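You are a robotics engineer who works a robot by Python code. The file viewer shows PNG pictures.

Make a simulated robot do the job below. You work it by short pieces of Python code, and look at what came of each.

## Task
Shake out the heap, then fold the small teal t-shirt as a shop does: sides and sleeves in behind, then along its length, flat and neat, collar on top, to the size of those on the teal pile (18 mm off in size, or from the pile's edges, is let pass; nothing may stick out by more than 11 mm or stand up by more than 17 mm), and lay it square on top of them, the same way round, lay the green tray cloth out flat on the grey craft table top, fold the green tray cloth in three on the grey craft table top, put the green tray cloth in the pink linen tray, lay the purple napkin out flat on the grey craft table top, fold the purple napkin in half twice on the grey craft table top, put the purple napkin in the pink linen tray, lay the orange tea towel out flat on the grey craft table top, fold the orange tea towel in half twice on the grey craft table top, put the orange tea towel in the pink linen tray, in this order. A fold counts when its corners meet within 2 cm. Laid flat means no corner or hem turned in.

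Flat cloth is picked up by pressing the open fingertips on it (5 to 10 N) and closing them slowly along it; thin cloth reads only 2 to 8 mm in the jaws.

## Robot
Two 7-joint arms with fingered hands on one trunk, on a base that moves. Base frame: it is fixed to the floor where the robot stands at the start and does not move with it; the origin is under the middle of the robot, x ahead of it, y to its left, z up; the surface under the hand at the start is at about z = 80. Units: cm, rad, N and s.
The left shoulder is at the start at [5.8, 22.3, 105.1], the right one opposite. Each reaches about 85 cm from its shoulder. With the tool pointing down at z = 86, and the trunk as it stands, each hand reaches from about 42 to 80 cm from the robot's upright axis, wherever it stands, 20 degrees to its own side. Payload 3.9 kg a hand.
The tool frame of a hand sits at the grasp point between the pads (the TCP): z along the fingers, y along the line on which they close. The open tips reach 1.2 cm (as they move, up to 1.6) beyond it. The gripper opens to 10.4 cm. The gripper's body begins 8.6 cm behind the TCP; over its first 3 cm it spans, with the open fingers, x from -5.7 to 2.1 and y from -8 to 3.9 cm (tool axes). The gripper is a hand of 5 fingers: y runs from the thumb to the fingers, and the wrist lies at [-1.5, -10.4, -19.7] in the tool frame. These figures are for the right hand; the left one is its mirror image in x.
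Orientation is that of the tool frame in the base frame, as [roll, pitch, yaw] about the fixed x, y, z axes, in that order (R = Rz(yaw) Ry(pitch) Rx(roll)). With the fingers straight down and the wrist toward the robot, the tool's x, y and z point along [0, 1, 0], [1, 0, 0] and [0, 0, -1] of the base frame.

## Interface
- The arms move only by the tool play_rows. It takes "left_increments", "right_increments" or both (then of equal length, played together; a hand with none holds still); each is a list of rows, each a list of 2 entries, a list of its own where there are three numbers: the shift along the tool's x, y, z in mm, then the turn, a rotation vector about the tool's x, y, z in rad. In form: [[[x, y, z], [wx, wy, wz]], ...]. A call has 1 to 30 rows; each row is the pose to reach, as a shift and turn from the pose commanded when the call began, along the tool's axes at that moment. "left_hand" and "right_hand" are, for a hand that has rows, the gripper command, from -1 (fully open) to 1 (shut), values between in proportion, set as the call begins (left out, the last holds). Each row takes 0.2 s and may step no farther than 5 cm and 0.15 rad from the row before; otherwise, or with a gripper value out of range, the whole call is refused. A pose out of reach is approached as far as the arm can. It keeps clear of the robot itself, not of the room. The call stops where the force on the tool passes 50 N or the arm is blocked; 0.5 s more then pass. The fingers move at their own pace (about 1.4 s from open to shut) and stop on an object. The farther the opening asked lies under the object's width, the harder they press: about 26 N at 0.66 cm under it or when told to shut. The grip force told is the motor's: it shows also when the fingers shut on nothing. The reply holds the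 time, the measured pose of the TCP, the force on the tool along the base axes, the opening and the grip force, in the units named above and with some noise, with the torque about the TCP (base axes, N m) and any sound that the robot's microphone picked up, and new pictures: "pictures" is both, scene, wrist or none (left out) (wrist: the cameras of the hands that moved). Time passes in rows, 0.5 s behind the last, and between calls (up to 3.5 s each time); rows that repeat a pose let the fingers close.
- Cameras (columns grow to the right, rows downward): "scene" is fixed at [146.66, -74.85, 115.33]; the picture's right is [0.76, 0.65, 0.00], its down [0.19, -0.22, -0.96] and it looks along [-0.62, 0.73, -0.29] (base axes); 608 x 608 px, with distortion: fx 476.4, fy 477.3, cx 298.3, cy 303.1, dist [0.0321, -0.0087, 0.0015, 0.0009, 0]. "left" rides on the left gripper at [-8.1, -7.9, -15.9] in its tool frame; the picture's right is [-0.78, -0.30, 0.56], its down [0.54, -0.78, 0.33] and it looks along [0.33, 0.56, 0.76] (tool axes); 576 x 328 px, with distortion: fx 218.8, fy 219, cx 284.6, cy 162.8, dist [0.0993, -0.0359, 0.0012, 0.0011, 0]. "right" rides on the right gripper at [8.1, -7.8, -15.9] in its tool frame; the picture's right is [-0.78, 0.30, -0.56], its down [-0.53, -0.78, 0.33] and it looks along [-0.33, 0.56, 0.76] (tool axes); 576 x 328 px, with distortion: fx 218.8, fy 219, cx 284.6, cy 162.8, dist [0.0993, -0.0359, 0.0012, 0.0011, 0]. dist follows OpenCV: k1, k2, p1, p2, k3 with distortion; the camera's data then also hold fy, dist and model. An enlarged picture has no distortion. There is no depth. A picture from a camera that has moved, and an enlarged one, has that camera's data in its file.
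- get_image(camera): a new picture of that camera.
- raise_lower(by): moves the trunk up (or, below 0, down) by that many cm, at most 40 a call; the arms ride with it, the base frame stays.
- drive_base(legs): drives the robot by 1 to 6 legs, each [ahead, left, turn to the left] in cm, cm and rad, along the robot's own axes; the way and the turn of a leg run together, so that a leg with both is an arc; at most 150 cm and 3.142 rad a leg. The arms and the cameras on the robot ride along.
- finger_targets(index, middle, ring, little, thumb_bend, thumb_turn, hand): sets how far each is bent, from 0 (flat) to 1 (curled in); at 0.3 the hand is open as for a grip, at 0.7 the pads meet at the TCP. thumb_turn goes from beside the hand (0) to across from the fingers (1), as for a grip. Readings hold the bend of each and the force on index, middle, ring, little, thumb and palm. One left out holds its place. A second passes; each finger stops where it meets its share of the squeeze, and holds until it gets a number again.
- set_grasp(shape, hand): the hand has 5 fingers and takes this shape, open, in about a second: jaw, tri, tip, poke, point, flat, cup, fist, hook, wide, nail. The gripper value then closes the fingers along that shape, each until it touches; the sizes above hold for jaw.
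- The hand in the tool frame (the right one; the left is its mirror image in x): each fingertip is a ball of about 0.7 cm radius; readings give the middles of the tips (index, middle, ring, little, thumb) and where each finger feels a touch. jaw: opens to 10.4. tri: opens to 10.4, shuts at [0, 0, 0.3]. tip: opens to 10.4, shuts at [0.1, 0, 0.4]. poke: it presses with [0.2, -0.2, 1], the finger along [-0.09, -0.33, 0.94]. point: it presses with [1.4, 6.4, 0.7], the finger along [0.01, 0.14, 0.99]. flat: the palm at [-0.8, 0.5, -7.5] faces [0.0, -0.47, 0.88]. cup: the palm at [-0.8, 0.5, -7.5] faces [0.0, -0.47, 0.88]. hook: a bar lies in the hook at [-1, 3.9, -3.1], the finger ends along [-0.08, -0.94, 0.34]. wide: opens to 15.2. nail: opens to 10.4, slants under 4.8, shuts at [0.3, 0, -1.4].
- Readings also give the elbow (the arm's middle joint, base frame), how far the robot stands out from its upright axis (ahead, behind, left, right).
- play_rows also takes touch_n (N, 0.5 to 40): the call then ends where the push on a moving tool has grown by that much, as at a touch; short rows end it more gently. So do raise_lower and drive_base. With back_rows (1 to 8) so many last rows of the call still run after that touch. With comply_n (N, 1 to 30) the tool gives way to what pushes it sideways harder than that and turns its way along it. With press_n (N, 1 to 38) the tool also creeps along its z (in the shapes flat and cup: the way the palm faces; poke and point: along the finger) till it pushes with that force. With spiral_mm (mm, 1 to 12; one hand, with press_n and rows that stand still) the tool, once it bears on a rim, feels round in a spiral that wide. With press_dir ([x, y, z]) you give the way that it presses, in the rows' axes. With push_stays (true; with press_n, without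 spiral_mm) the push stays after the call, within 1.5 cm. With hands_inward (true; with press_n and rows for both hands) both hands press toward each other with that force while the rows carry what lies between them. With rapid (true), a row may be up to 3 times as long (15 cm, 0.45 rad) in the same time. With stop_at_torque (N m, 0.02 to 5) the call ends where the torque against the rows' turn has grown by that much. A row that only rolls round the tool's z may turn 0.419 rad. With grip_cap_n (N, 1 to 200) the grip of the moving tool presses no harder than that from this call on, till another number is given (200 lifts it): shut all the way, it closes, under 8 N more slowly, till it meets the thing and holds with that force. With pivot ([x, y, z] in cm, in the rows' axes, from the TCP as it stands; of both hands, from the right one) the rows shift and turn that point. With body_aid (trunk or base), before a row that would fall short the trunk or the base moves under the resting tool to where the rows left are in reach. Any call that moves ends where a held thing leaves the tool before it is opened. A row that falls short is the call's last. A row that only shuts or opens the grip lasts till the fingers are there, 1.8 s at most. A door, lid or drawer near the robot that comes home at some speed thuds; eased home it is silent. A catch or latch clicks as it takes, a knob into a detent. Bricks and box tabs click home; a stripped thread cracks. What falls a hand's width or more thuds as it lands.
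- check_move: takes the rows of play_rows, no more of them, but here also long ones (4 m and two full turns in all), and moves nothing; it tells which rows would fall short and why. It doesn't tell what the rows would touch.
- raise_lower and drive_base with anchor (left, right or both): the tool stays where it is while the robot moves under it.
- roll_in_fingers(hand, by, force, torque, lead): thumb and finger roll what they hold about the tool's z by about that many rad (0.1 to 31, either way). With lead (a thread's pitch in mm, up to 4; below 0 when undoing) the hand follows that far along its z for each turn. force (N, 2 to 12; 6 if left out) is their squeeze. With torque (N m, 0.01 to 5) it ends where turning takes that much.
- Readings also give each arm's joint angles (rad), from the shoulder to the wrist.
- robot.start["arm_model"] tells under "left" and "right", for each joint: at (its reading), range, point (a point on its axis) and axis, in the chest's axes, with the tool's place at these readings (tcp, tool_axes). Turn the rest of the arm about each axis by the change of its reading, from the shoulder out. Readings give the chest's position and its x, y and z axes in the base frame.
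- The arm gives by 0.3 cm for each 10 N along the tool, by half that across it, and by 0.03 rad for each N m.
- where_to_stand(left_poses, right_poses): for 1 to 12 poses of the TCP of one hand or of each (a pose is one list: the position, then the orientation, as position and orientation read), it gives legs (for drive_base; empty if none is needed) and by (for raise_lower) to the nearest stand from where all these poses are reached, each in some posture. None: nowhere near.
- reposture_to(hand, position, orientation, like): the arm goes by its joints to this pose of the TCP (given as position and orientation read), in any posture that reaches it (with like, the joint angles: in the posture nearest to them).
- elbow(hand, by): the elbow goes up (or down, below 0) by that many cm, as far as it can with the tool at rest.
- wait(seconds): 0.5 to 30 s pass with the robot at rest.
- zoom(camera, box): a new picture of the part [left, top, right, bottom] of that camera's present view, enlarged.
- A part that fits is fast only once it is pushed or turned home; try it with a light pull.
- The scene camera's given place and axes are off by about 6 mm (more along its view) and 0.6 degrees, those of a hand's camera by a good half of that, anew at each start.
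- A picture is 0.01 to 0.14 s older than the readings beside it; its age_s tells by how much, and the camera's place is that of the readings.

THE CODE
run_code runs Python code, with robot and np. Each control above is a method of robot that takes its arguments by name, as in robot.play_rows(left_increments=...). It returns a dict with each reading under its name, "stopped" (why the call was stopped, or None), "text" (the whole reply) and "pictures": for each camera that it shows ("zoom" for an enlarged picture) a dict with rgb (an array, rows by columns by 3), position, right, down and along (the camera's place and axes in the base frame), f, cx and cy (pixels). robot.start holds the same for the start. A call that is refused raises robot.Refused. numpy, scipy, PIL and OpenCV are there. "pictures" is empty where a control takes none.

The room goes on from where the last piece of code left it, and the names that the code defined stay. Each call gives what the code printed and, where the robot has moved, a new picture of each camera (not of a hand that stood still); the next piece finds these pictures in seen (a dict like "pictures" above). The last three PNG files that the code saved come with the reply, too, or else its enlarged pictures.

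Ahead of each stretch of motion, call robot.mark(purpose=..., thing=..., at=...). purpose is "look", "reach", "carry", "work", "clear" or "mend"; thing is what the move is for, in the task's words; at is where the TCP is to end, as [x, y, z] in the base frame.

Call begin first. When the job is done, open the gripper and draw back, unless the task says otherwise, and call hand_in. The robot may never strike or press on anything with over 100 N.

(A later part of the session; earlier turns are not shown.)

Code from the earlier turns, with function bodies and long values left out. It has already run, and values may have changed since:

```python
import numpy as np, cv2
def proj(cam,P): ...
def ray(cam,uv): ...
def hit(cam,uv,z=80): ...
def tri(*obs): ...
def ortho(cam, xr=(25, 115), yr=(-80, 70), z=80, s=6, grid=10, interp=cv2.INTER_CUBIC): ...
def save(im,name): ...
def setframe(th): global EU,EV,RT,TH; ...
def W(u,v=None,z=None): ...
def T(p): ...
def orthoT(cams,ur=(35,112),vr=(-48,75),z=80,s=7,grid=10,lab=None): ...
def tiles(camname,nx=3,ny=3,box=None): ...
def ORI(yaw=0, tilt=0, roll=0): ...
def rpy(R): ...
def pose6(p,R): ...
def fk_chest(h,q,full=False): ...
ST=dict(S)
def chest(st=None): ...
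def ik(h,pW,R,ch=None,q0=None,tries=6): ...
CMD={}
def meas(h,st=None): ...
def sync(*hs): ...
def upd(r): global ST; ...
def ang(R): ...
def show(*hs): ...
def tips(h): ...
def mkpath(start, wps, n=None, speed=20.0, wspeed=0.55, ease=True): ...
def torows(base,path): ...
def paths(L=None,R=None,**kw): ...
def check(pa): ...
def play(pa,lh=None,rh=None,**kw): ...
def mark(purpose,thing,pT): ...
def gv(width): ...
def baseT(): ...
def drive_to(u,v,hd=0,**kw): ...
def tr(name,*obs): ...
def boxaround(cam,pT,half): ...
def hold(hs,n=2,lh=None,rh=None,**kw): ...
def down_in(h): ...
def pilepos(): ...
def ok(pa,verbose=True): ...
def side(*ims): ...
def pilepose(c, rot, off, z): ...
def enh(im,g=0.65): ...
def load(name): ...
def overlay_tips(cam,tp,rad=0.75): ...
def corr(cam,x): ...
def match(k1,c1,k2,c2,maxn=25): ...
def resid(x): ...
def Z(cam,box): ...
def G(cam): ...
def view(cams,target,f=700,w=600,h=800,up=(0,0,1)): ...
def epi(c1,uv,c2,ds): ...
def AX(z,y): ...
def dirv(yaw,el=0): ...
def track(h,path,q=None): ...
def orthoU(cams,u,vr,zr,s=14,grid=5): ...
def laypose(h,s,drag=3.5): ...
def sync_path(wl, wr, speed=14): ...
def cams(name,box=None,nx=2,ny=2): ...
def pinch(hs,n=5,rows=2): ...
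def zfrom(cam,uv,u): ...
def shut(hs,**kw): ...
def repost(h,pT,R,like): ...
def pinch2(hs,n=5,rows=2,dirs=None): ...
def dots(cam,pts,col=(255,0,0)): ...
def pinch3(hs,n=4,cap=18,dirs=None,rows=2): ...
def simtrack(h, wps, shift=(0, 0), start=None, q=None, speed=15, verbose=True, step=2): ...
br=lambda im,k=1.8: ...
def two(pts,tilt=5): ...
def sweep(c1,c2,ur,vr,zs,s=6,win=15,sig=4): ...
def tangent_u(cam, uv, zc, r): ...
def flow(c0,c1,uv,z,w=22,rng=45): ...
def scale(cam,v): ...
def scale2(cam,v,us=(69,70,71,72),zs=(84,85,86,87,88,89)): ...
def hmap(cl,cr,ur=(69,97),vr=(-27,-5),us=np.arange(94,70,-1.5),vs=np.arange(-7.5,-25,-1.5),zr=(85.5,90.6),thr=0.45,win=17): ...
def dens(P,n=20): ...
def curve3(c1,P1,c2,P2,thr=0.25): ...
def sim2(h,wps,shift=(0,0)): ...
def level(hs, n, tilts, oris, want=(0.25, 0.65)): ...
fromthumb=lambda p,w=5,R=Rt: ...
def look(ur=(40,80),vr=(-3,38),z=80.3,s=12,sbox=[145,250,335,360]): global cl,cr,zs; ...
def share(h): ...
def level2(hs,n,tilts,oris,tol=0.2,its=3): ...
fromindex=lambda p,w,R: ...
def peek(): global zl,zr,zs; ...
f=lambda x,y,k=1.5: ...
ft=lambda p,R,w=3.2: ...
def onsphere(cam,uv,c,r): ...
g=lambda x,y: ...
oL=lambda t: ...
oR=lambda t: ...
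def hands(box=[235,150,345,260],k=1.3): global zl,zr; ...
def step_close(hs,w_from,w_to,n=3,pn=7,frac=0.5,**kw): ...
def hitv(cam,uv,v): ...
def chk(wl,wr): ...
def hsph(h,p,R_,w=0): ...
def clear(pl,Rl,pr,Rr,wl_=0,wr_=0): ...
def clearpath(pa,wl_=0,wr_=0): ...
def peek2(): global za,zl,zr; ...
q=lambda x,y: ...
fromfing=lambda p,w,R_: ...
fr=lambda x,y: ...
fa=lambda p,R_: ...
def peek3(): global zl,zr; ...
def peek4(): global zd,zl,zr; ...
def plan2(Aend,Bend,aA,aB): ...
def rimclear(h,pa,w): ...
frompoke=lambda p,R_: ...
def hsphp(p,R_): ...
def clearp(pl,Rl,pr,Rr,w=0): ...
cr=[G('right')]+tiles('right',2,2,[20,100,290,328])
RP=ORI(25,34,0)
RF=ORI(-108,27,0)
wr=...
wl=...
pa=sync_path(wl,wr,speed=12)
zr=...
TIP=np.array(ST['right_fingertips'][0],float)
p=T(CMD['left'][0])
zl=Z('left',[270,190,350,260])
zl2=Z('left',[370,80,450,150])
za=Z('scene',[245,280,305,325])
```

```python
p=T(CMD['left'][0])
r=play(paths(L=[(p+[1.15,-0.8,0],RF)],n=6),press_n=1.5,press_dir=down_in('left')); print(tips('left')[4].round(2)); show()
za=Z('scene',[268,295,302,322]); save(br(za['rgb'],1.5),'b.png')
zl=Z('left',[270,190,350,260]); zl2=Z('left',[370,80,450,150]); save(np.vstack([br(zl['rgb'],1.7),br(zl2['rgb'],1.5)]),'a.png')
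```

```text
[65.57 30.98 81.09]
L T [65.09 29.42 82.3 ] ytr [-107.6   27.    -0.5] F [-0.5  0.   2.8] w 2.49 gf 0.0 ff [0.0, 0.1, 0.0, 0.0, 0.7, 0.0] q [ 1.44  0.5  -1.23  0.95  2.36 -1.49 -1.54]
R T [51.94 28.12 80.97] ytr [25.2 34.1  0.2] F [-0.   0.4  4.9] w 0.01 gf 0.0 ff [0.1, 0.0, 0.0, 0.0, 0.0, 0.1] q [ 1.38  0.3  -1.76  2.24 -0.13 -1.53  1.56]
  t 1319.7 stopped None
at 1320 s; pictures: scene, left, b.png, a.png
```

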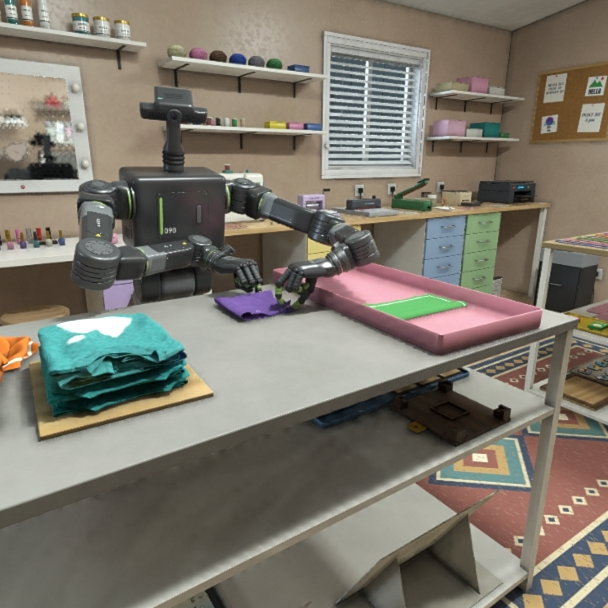

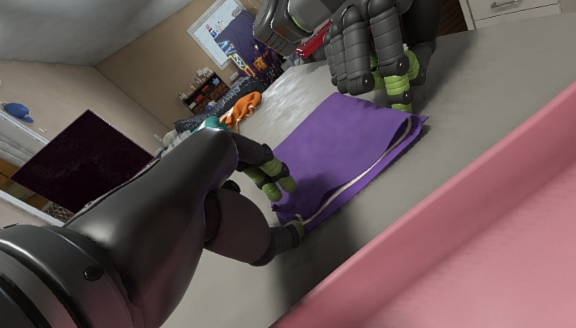

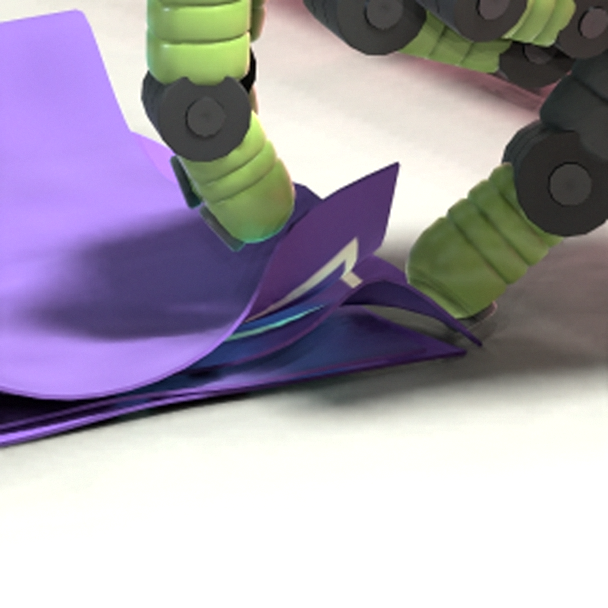

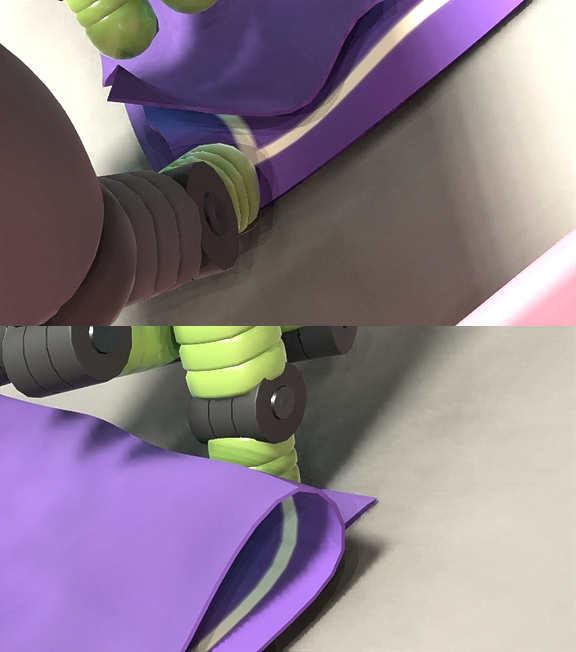

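```python
p=T(CMD['left'][0])
r=play(paths(L=[(p+[0.2,0.5,1.2],RF),(p+[0.9,1.3,3.0],RF)],speed=5)); 
za=Z('scene',[268,295,302,322]); save(br(za['rgb'],1.5),'b.png')
zl=Z('left',[280,195,350,255]); save(br(zl['rgb'],1.7),'a.png'); zb=Z('scene',[205,275,305,335]); save(br(zb['rgb'],1.4),'c.png'); show()
```

```text
L T [66.09 30.68 85.07] ytr [-108.3   26.8    0.4] F [0.3 0.3 0.1] w 2.44 gf 0.0 ff [0.0, 0.0, 0.0, 0.0, 0.0, 0.0] q [ 1.49  0.5  -1.21  0.9   2.36 -1.55 -1.52]
R T [51.88 28.1  80.93] ytr [25.3 34.1  0.1] F [-0.6 -0.3  4.7] w 0.01 gf 0.0 ff [0.0, 0.0, 0.1, 0.1, 0.0, 0.1] q [ 1.38  0.3  -1.76  2.24 -0.13 -1.53  1.56]
  t 1321.2 stopped None
at 1321 s; pictures: scene, left, b.png, a.png, c.png
```

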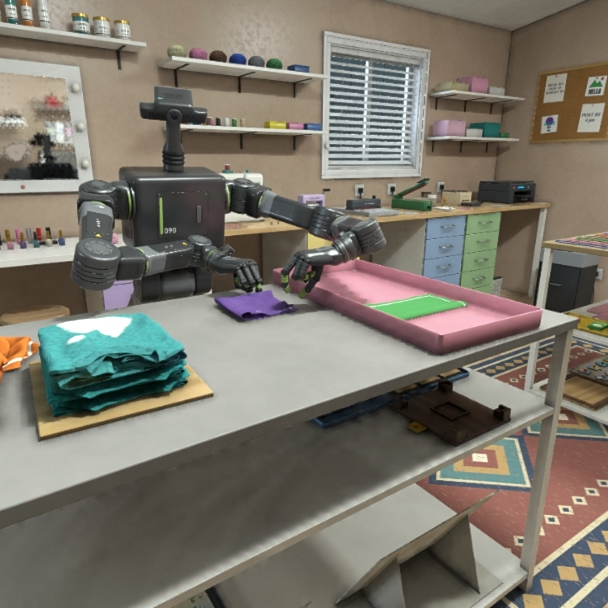

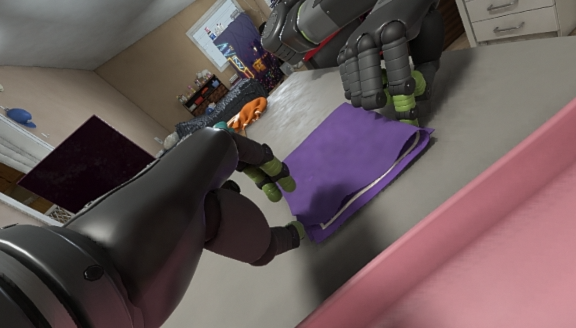

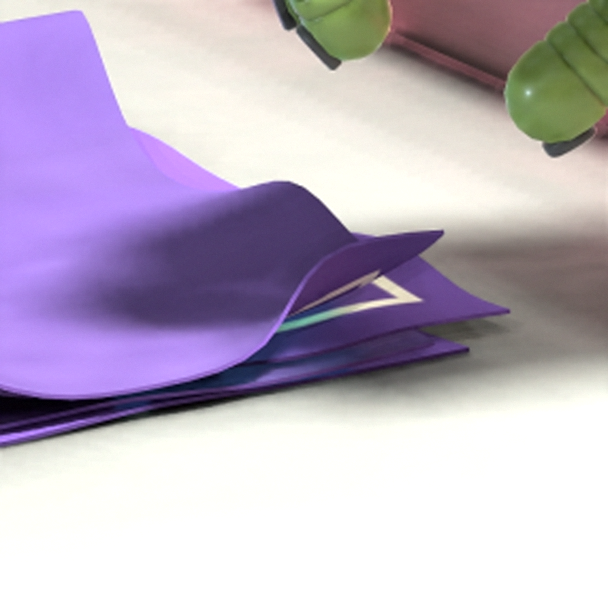

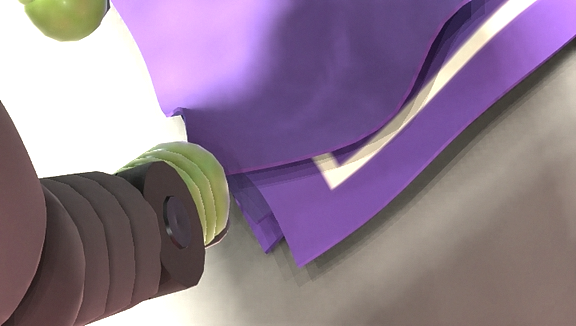

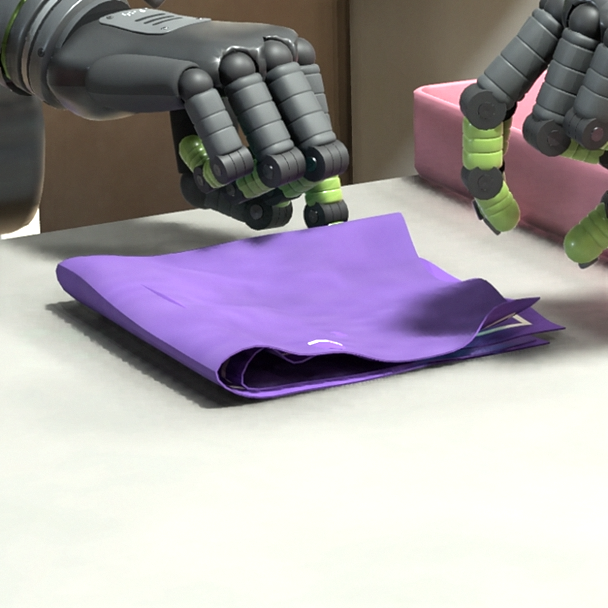

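```python
c1=tr('L1',(zl,(268,254)),(za,(469,350)))
c2=tr('L2',(zl,(259,224)),(za,(433,340)))
c3=tr('L3',(zl,(298,267)),(za,(510,311)))
print('L4',zfrom(za,(443,231),66.9).round(2),zfrom(za,(443,231),66.6).round(2))
cs=[c1,c2,c3]
print(np.round([[np.linalg.norm((a-b)) for a in cs] for b in cs],2))
```

```text
L1 [66.74 30.49 80.05] [0.18 0.18]
L2 [66.55 29.97 80.24] [0.16 0.16]
L3 [66.29 31.53 80.4 ] [0.19 0.19]
L4 [66.9  30.09 82.  ] [66.6  30.28 81.89]
[[0.   0.59 1.19]
 [0.59 0.   1.59]
 [1.19 1.59 0.  ]]
at 1321 s; pictures: none, as the robot has not moved
```

```python
mark('mend','purple napkin',fromthumb((65.6,29.4,81.4),2.5,RF))
r=play(paths(L=[(fromthumb((65.7,29.3,83.6),2.5,RF),RF),(fromthumb((65.6,29.1,82.4),2.5,RF),RF)],speed=5))
r=play(paths(L=[(fromthumb((65.6,29.2,80.9),2.5,RF),RF)],speed=2.5),touch_n=3); print(tips('left')[4].round(2))
r=hold(['left'],3,press_n=7,press_dir=down_in('left')); show('left')
za0=Z('scene',[268,295,302,322])
sync('right'); pr=T(CMD['right'][0]); p=T(CMD['left'][0])
mark('clear','purple napkin',p+[0.5,2,4])
r=play(sync_path([(p,RF),(p+[0,0.2,1.5],RF),(p+[0.6,2.2,4],RF)],[(pr+[-1.2,-0.4,0.8],RP),(pr+[-2,-2,4],RP),(pr+[-1,-7,8],ORI(35,24,0))],speed=8)); show()
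za=Z('scene',[268,295,302,322]); save(side(br(za0['rgb'],1.5),br(za['rgb'],1.5)),'b.png')
zl=Z('left',[280,195,350,255]); save(br(zl['rgb'],1.7),'a.png'); zb=Z('scene',[205,275,305,335]); save(br(zb['rgb'],1.4),'c.png')
```

```text
STOPPED: stopped in row 4 (left hand): the force on the tool changed by as much as was asked; the commanded pose now lies on the row's line, as far along as the tool got
[65.66 29.02 81.09]
L T [65.28 27.6  82.19] ytr [-108.4   26.8    0.4] F [1.3 0.3 7.2] w 2.46 gf 0.1 ff [0.0, 0.0, 0.0, 0.1, 0.0, 0.0] q [ 1.44  0.47 -1.22  0.96  2.34 -1.46 -1.52]
  t 1325.6 stopped None
L T [65.75 29.77 85.84] ytr [-107.7   27.2    0.2] F [-0.6  0.   0.1] w 2.37 gf 0.0 ff [0.1, 0.0, 0.0, 0.0, 0.1, 0.0] q [ 1.48  0.5  -1.19  0.95  2.35 -1.52 -1.48]
R T [50.94 21.05 88.7 ] ytr [35.  23.9  0.3] F [ 0.2 -0.3 -0.8] w 0.01 gf 0.0 ff [0.0, 0.0, 0.0, 0.0, 0.0, 0.0] q [ 1.6   0.63 -1.52  2.45  0.46 -1.28  1.32]
  t 1328.1 stopped None
at 1328 s; pictures: scene, right, left, b.png, a.png, c.png
```

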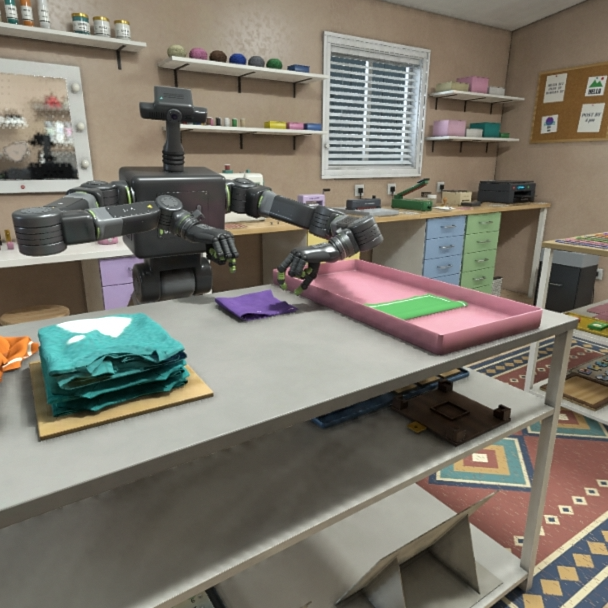

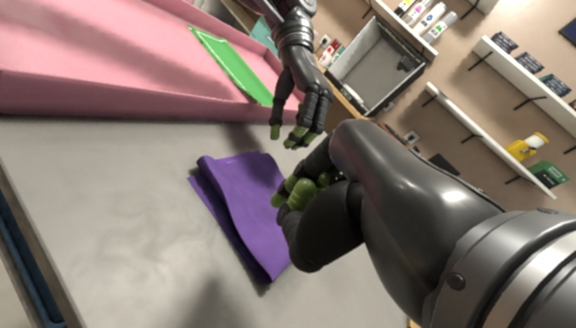

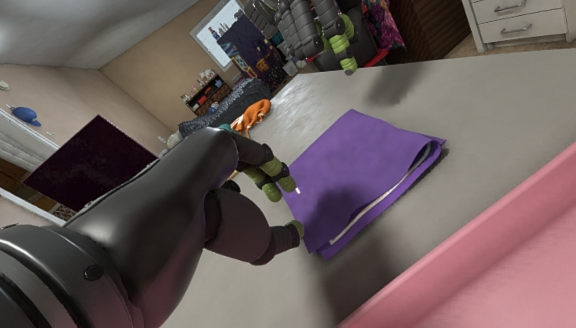

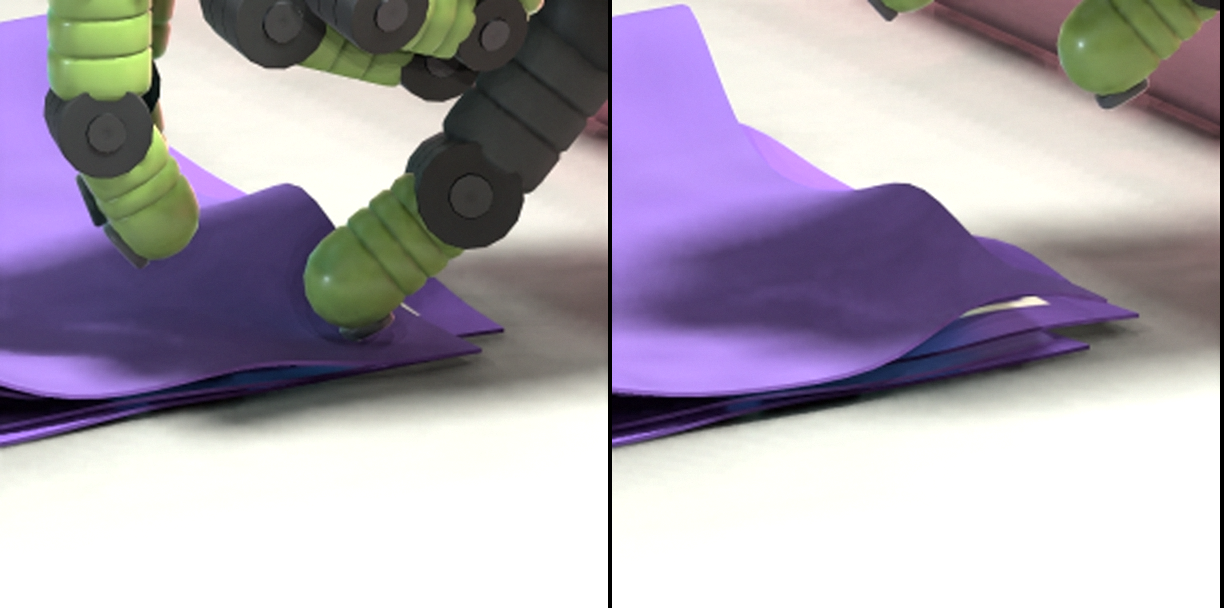

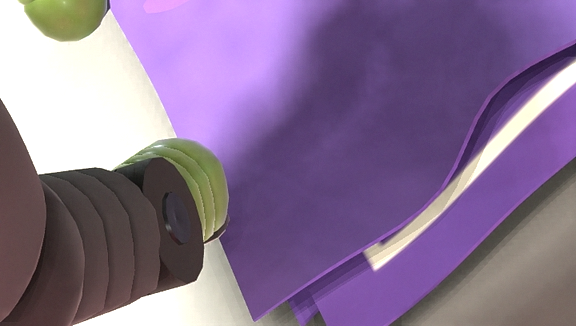

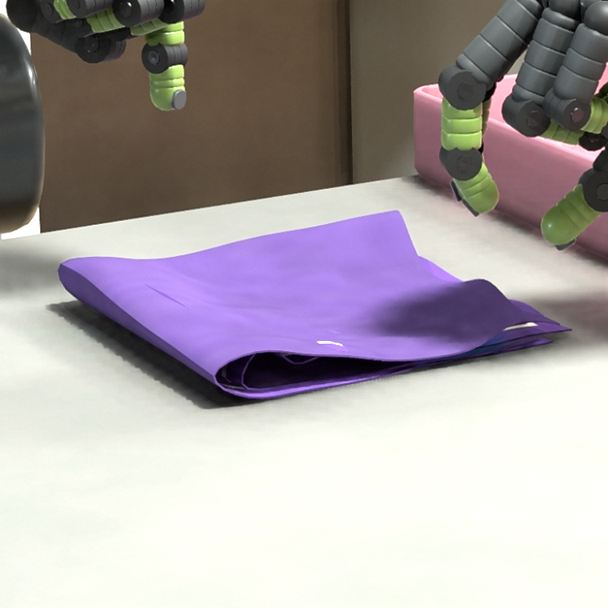

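```python
zl=Z('left',[295,225,345,270]); save(br(zl['rgb'],1.7),'a.png'); save(br(za['rgb'],1.5),'b.png')
zb=Z('scene',[210,288,262,326]); save(br(zb['rgb'],1.5),'c.png')
```

```text
at 1328 s; pictures: a.png, b.png, c.png
```

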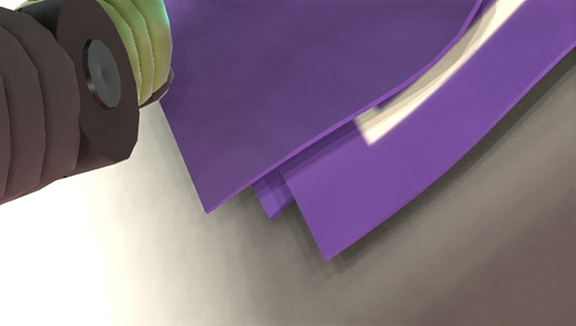

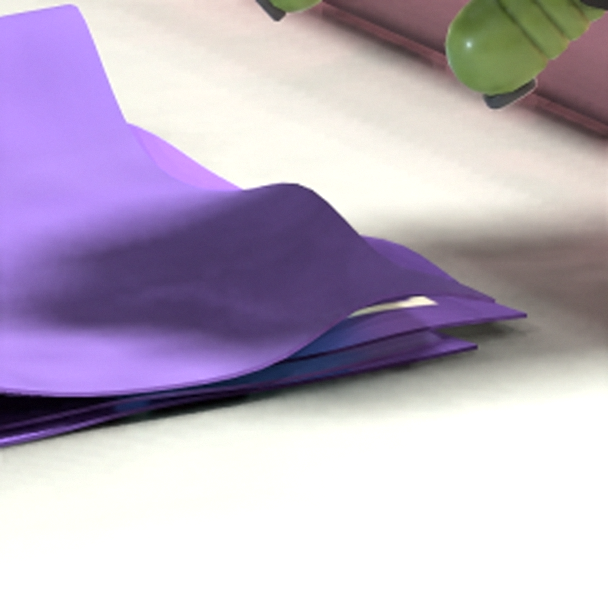

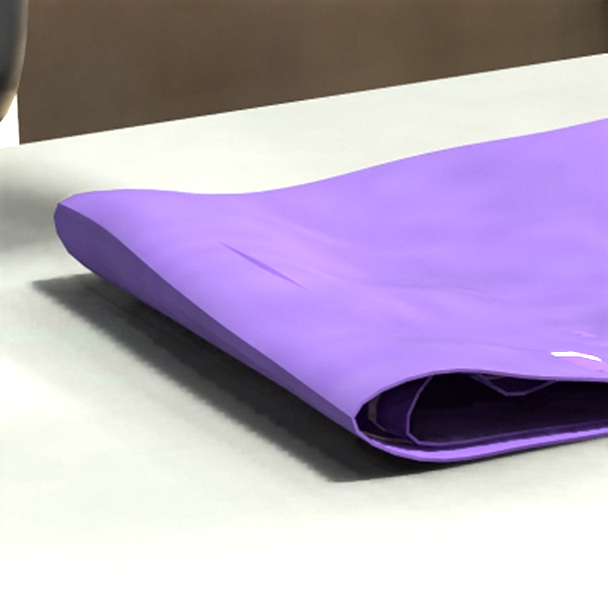

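```python
c1=tr('L1',(zl,(273,220)),(za,(477,347)))
c2=tr('L2',(zl,(267,192)),(za,(440,337)))
for a in ((527,315),(495,301)):
    tr('L3',(zl,(328,260)),(za,a)); tr('L4',(zl,(207,213)),(za,a))
cl0=G('left'); cr0=G('right')
zr=Z('right',[240,240,310,310]); zl2=Z('left',[325,95,385,145]); save(np.vstack([br(zr['rgb'],1.6),br(zl2['rgb'],1.6)]),'a.png')
```

```text
L1 [66.85 30.57 80.1 ] [0.17 0.17]
L2 [66.65 30.14 80.23] [0.05 0.05]
L3 [66.41 31.77 80.31] [0.18 0.18]
L4 [67.47 30.81 80.88] [0.44 0.44]
L3 [66.26 31.57 80.41] [0.09 0.09]
L4 [67.32 30.6  80.97] [0.17 0.17]
at 1328 s; pictures: a.png
```

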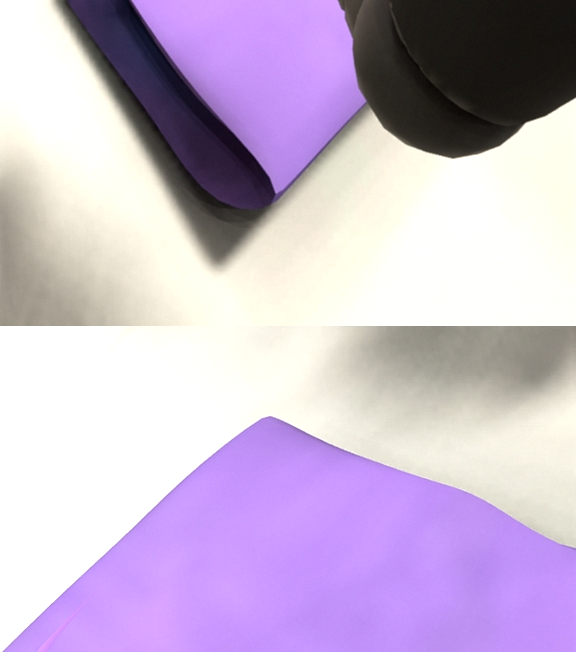

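```python
tr('apex',(zr,(274,198)),(zl2,(268,91)),(zb,(58,207)))
tr('apex',(zr,(274,198)),(zb,(58,207)))
print(zfrom(zb,(356,425),66.9).round(2))
RC=ORI(90,6,0)
pre=fromfing((60,19.3,84.2),4.3,RC)
wr=[(np.array([54,17,89.5]),ORI(60,14,0)),(pre+[0,0,1.5],ORI(86,8,0)),(pre,RC)]
lay=[(fromfing((60,19.3,81.4),4.3,RC),RC),(np.array([60,24,92]),ORI(90,10,0)),(np.array([58,32,103]),ORI(90,10,0)),(np.array([52,60,102]),ORI(90,10,0)),(np.array([51,62,95]),ORI(90,10,0)),(np.array([51,55,88]),ORI(90,20,0)),(np.array([51,51,82.5]),ORI(90,27,0))]
for sh in (0,10,20):
    print(sh,sim2('right',wr+lay,(0,sh)))
```

```text
apex [51.46 15.92 81.84] [0.04 0.15 0.15]
apex [51.61 15.9  81.73] [0. 0.]
[66.9  15.59 81.05]
0 (np.float64(5.42), array([ 1.57, -0.38, -1.66,  0.8 ,  0.54, -1.18, -0.76]), array([ 2.11,  0.85, -1.35,  2.43,  2.2 , -0.36,  1.25]), array([ 1.58, -0.11, -1.66,  1.33,  1.73, -0.36, -0.34]), array([47.,  3., 99.]))
10 (np.float64(0.0), array([ 1.58, -0.29, -1.71,  1.05,  0.54, -1.16, -0.98]), array([ 2.05,  1.16, -1.37,  2.46,  2.15, -0.32,  1.24]), array([ 1.62,  0.2 , -1.71,  1.64,  1.75, -0.32, -0.35]), array([ 47.,   3., 100.]))
20 (np.float64(0.0), array([ 1.58,  0.04, -1.71,  1.43,  0.52, -1.26, -1.22]), array([ 2.09,  1.42, -1.41,  2.49,  2.28, -0.39,  1.26]), array([ 1.58,  0.5 , -1.66,  1.84,  1.9 , -0.39, -0.57]), array([44.,  4., 99.]))
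at 1328 s; pictures: none, as the robot has not moved
```

```python
mark('reach','purple napkin',pre)
r=upd(robot.set_grasp(shape='tri',hand='right')); sync('right'); print(tips('right').round(1))
RL=ORI(-60,0,0)
wl=[(np.array([63,38,94.]),ORI(-95,18,0)),(np.array([56,50,99.]),ORI(-72,6,0)),(np.array([52,55,99.]),RL)]
pa=sync_path(wl,wr,speed=16); print(len(pa['left']),clearpath(pa,2.4,8),rimclear('left',pa,2.4))
if ok(pa):
    r=play(pa,rh=gv(4.3)); show(); print(tips('right').round(2))
    zr=Z('right',[200,150,340,280]); za=Z('scene',[200,280,270,330]); save(br(zr['rgb'],1.5),'a.png'); save(br(za['rgb'],1.4),'b.png')
```

```text
[[54.8 24.4 90.6]
 [55.5 23.2 90.5]
 [50.  17.4 93.5]
 [50.3 16.2 94. ]
 [46.8 18.2 86.2]]
clearance (8.5, 5, 4) row 0 of 13
13 8.5 4.3
OK
  off left [-0.16  0.1  -0.48] 0.009
L T [51.84 55.1  98.52] ytr [-59.6   0.3   0.1] F [-0.2 -0.4  0.6] w 2.37 gf 0.0 ff [0.0, 0.0, 0.0, 0.0, 0.0, 0.0] q [ 1.77  1.41 -1.15  1.81  2.05 -1.45 -0.56]
R T [60.09 16.52 84.15] ytr [89.7  6.1 -0.1] F [-0.3  0.5 -0.1] w 4.24 gf 0.1 ff [0.0, 0.1, 0.0, 0.0, 0.1, 0.0] q [ 1.66  0.63 -1.5   1.6   1.98 -0.98 -0.73]
  t 1332.3 stopped None
[[59.22 19.42 83.95]
 [60.97 19.46 84.11]
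 [62.52 15.26 89.57]
 [63.74 15.03 90.23]
 [60.05 13.7  83.57]]
at 1332 s; pictures: scene, right, left, a.png, b.png
```

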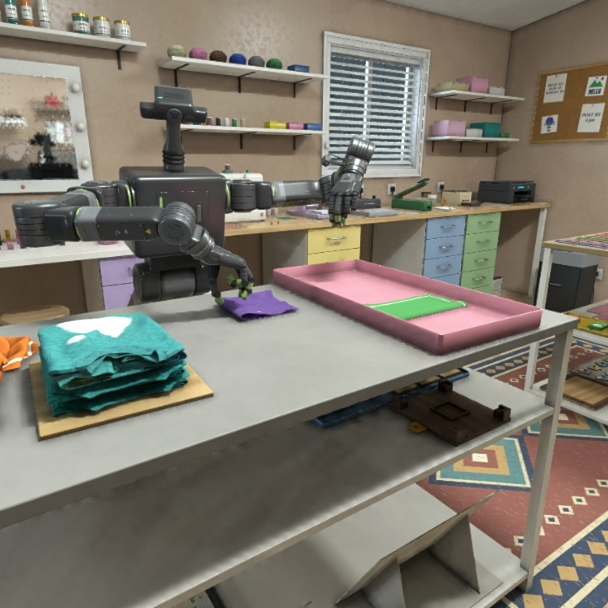

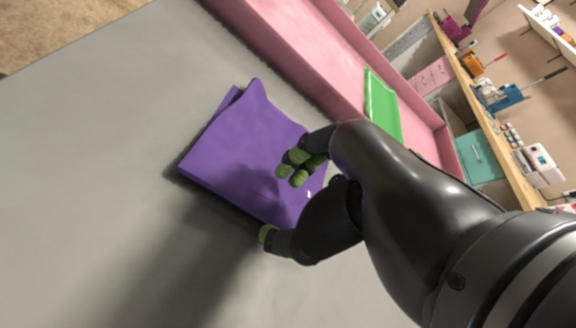

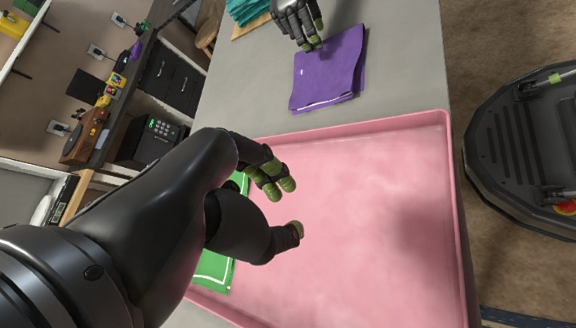

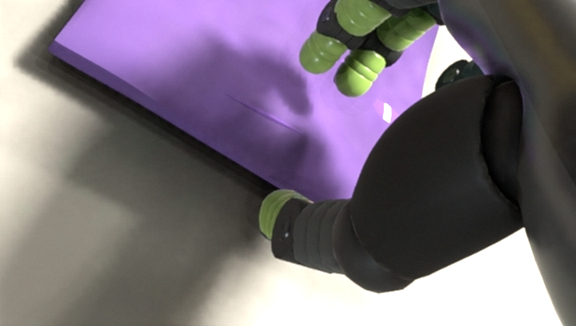

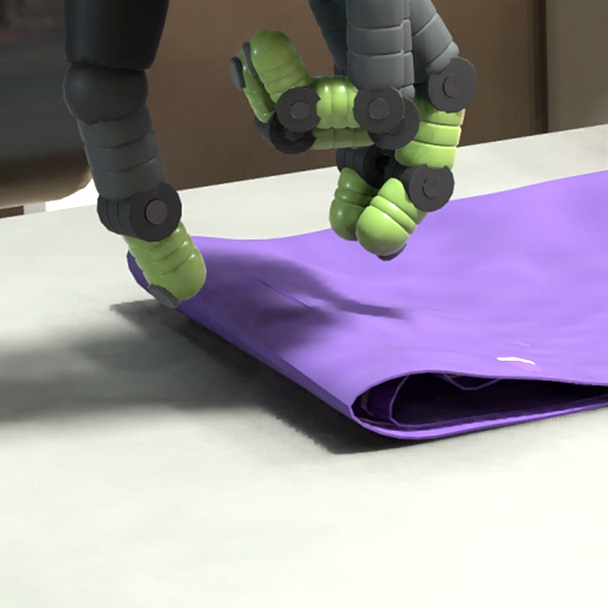

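```python
RC=ORI(90,5,0)
mark('reach','purple napkin',(60,18,81.6))
r=play(paths(R=[(fromfing((60,19.35,82.2),4.3,RC),RC)],speed=6))
r=play(paths(R=[(fromfing((60,19.35,80.7),4.3,RC),RC)],speed=2.5),touch_n=1.8); show('right'); print(tips('right').round(2))
zr=Z('right',[200,150,340,280]); za=Z('scene',[205,290,265,330]); save(br(zr['rgb'],1.5),'a.png'); save(br(za['rgb'],1.4),'b.png')
```

```text
STOPPED: stopped in row 4 (right hand): the force on the tool changed by as much as was asked; the commanded pose now lies on the row's line, as far along as the tool got
R T [60.02 16.55 81.41] ytr [90.2  4.6  0.3] F [ 0.2 -0.8  1.1] w 4.28 gf 0.1 ff [0.0, 0.0, 0.1, 0.0, 0.9, 0.1] q [ 1.65  0.61 -1.55  1.59  1.96 -0.96 -0.75]
  t 1334.4 stopped stopped in row 4 (right hand): the force on the tool changed by as much as was asked; the commanded pose now lies on the row's line, as far along as the tool got
[[59.12 19.44 81.15]
 [60.87 19.5  81.29]
 [62.49 15.44 86.85]
 [63.72 15.24 87.51]
 [60.   13.72 80.9 ]]
at 1334 s; pictures: scene, right, a.png, b.png
```

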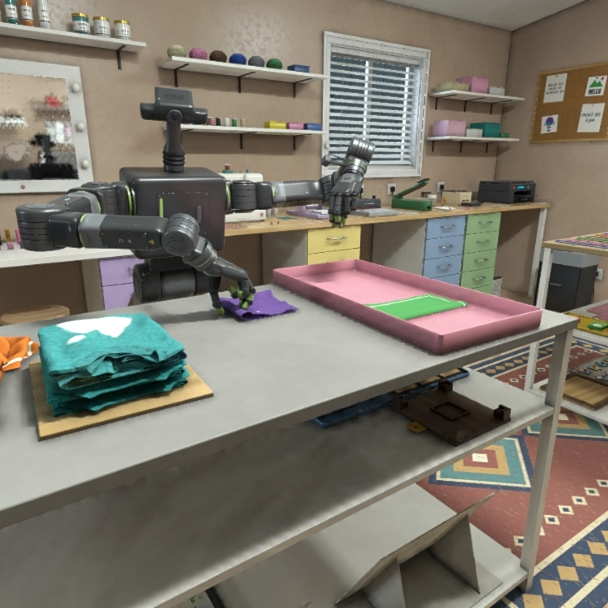

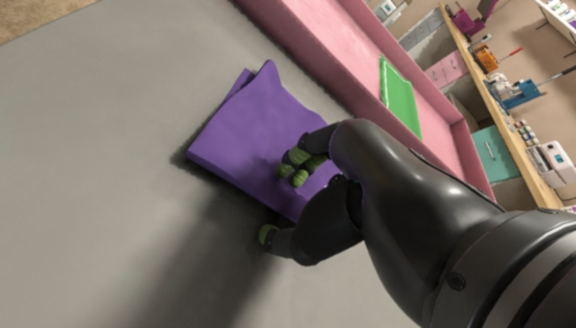

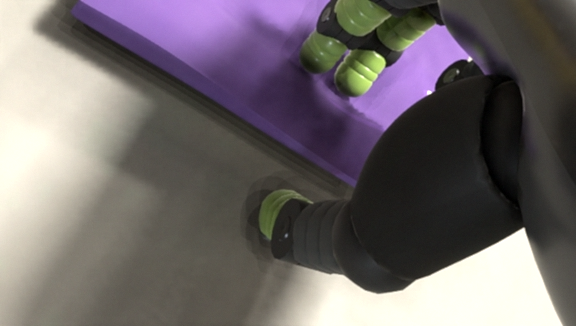

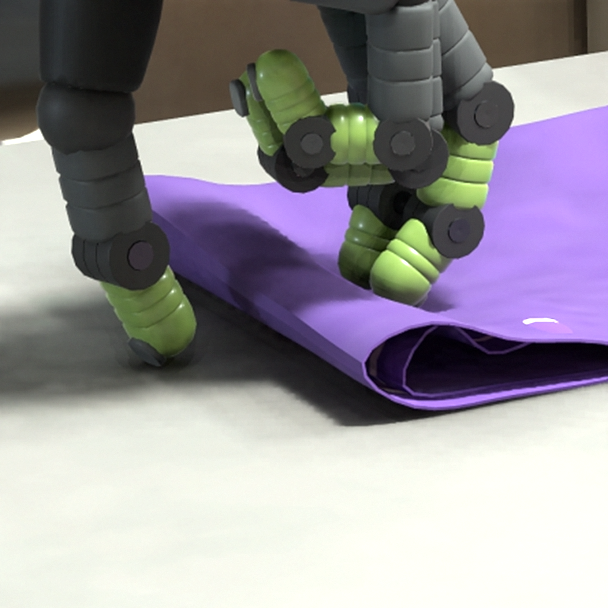

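```python
F0=np.array([60,19.4,81.27])
for w,t,dz in ((3.2,5.5,0.05),(2.2,6.5,0.05),(1.3,8,0.15)):
    R_=ORI(90,t,0); r=play(paths(R=[(fromfing(F0+[0,0,dz],w,R_),R_)],n=2),rh=gv(w)); print(w,tips('right')[[0,1,4]].round(2).tolist(),ST['right_finger forces'],np.round(T(ST['right_wrist_force']),1))
zr=Z('right',[200,150,340,280]); za=Z('scene',[205,290,265,330]); save(br(zr['rgb'],1.5),'a.png'); save(br(za['rgb'],1.4),'b.png')
```

```text
3.2 [[59.1, 19.51, 81.25], [60.85, 19.41, 81.31], [59.92, 15.19, 80.99]] [0.0, 0.1, 0.1, 0.1, 0.0, 0.0] [ 0.7  0.4 -0.7]
2.2 [[59.15, 19.1, 81.4], [60.98, 18.91, 81.54], [59.9, 16.83, 81.49]] [0.0, 0.1, 0.1, 0.0, 0.0, 0.0] [-0.3 -0.3  0.3]
1.3 [[59.19, 19.32, 81.35], [60.8, 19.24, 81.31], [59.88, 17.5, 81.37]] [0.1, 0.0, 0.1, 0.0, 0.0, 0.0] [ 0.8 -0.1  0.9]
at 1338 s; pictures: scene, right, a.png, b.png
```

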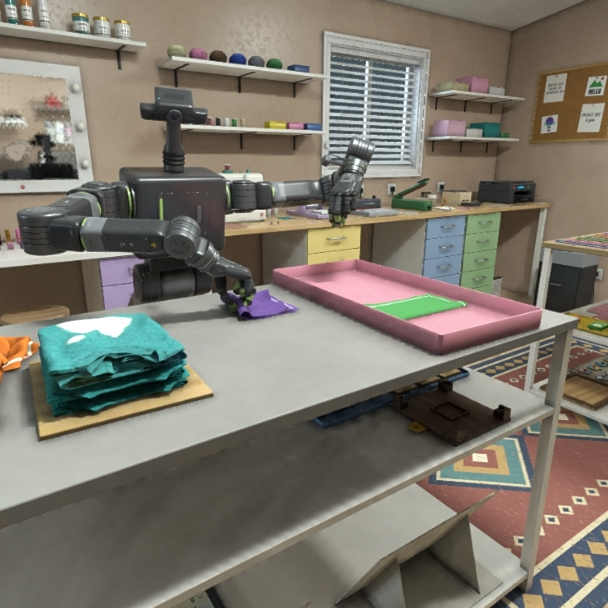

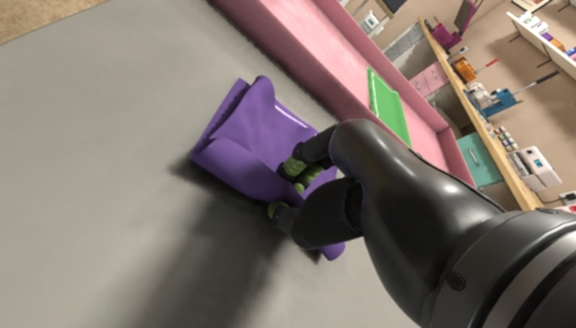

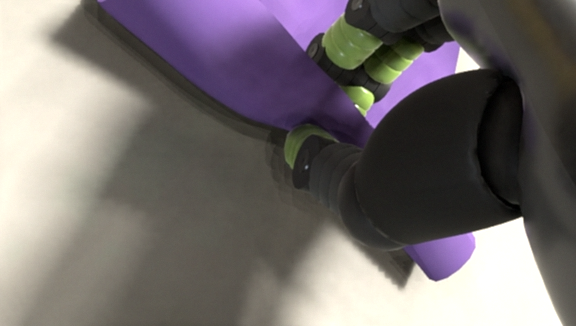

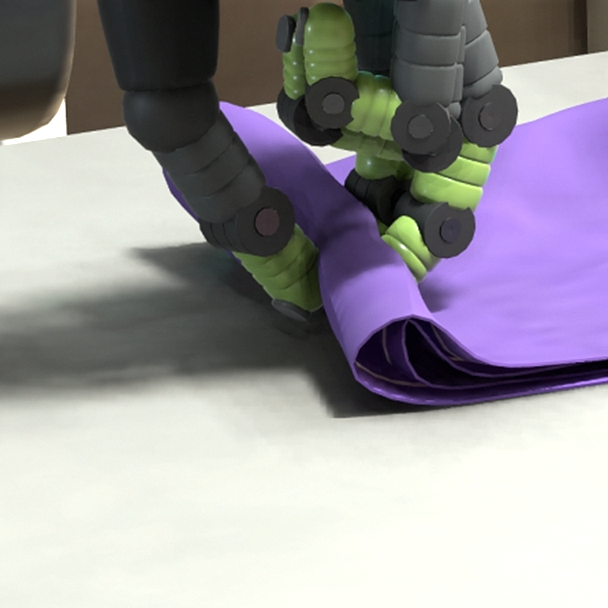

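```python
show('right')
zl=Z('left',[280,20,380,125]); za=Z('scene',[268,295,302,322]); zr=Z('right',[185,65,335,200])
save(np.vstack([br(zl['rgb'],1.4),br(zr['rgb'],1.5)]),'a.png'); save(br(za['rgb'],1.5),'b.png'); save(br(Z('scene',[205,275,305,335])['rgb'],1.4),'c.png')
```

```text
R T [60.   18.07 81.48] ytr [89.8  8.1 -0.2] F [ 0.8 -0.1  0.9] w 1.22 gf 2.8 ff [0.1, 0.0, 0.1, 0.0, 0.0, 0.0] q [ 1.62  0.61 -1.52  1.6   1.97 -0.91 -0.76]
  t 1337.2 stopped None
at 1338 s; pictures: a.png, b.png, c.png
```

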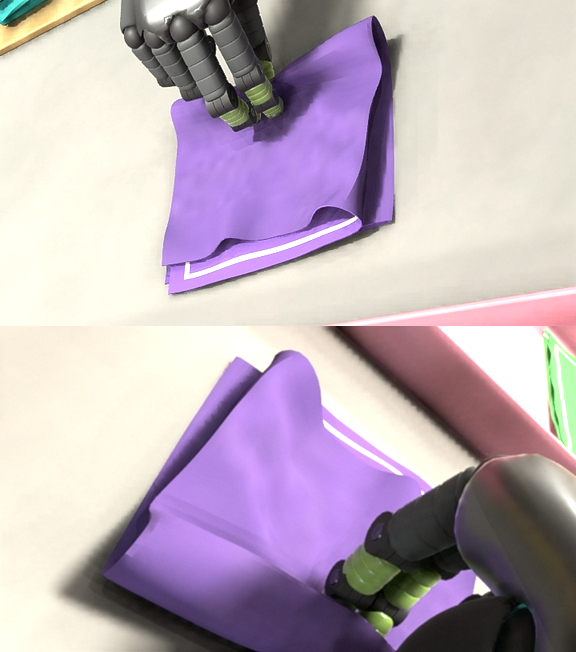

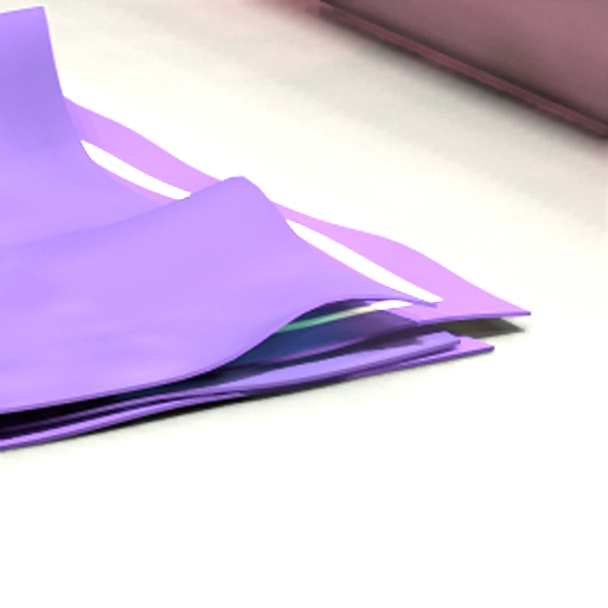

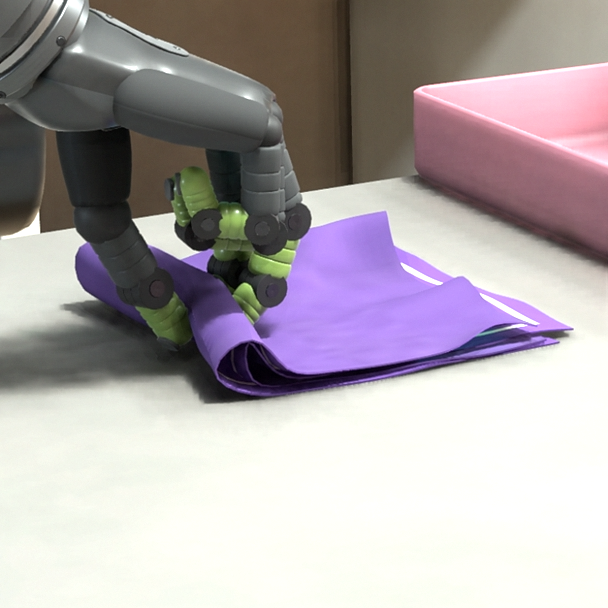

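```python
mark('mend','purple napkin',(60,18.7,82.2))
R1=ORI(90,10,0); R2=ORI(90,28,0)
r=play(paths(R=[(fromthumb((59.9,17.2,81.15),2.6,R1),R1)],n=3),rh=gv(2.6))
r=play(paths(R=[(fromthumb((59.9,16.9,81.25),3.0,R2),R2)],n=4),rh=gv(3.0)); show('right'); print(tips('right').round(2))
zl=Z('left',[280,20,380,125]); za=Z('scene',[268,295,302,322]); zr=Z('right',[185,65,335,260])
save(np.vstack([br(zl['rgb'],1.4),br(zr['rgb'],1.5)]),'a.png'); save(br(za['rgb'],1.5),'b.png'); save(br(Z('scene',[205,275,305,335])['rgb'],1.4),'c.png')
```

```text
R T [59.97 18.62 82.47] ytr [89.7 28.5 -0.5] F [ 0.4  0.1 -0.3] w 2.8 gf 0.1 ff [0.1, 0.0, 0.0, 0.0, 0.0, 0.1] q [ 1.37  0.69 -1.31  1.6   2.22 -0.8  -1.1 ]
  t 1340.3 stopped None
[[59.07 20.77 83.13]
 [60.71 20.73 83.14]
 [62.39 15.36 86.99]
 [63.46 14.9  87.55]
 [59.99 16.76 81.08]]
at 1340 s; pictures: scene, right, a.png, b.png, c.png
```

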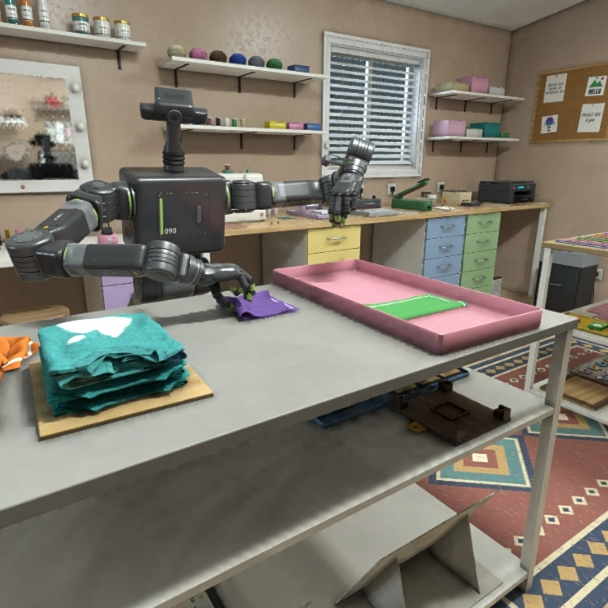

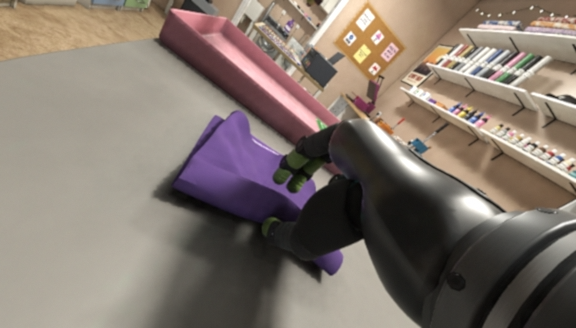

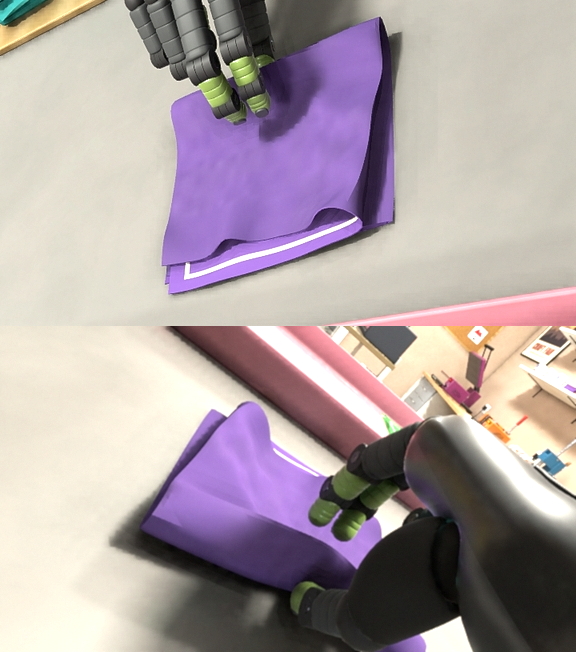

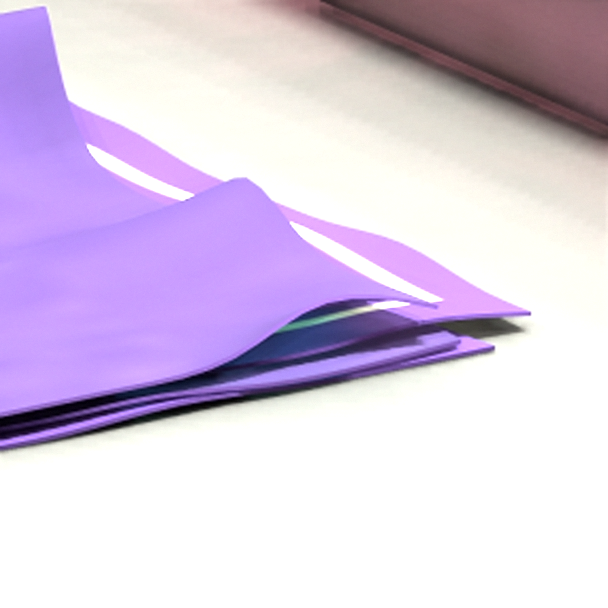

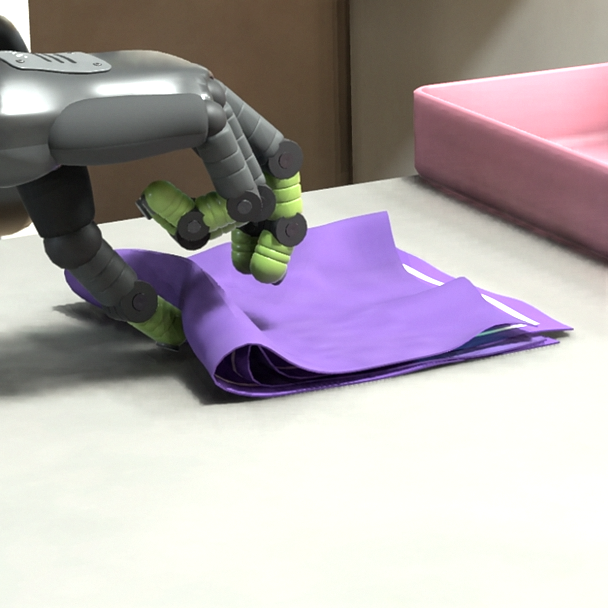

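```python
mark('reach','purple napkin',(60,17.6,82.4))
r=play(paths(R=[(fromthumb((60,16.8,81.65),1.7,R2),R2)],n=2),rh=gv(1.7))
r=play(paths(R=[(np.array([60,17.7,82.3]),R2)],n=3),rh=1,grip_cap_n=11); r=hold(['right'],2); show('right'); print(tips('right').round(2))
za0=Z('scene',[205,275,305,335])
mark('carry','purple napkin',(58,28,100))
r=play(paths(R=[(np.array([60,19.5,86.5]),R2)],speed=6)); show('right')
save(side(br(za0['rgb'],1.4),br(Z('scene',[205,270,305,335])['rgb'],1.4)),'c.png')
```

```text
R T [60.06 17.74 82.34] ytr [89.8 28.5 -0.4] F [-0.  -0.6  0.5] w 1.01 gf 11.0 ff [0.1, 0.1, 0.1, 0.1, 0.0, 0.0] q [ 1.36  0.71 -1.3   1.59  2.23 -0.83 -1.12]
  t 1342.9 stopped None
[[59.32 18.9  82.57]
 [61.05 18.8  82.63]
 [62.43 14.22 88.02]
 [63.63 13.9  88.25]
 [59.87 17.42 82.09]]
R T [60.01 19.53 86.4 ] ytr [89.8 28.5 -0.4] F [-0.1 -0.   0.3] w 1.0 gf 10.8 ff [0.0, 0.0, 0.0, 0.0, 0.1, 0.0] q [ 1.44  0.68 -1.29  1.62  2.2  -0.83 -0.99]
  t 1344.3 stopped None
at 1344 s; pictures: scene, right, c.png
```

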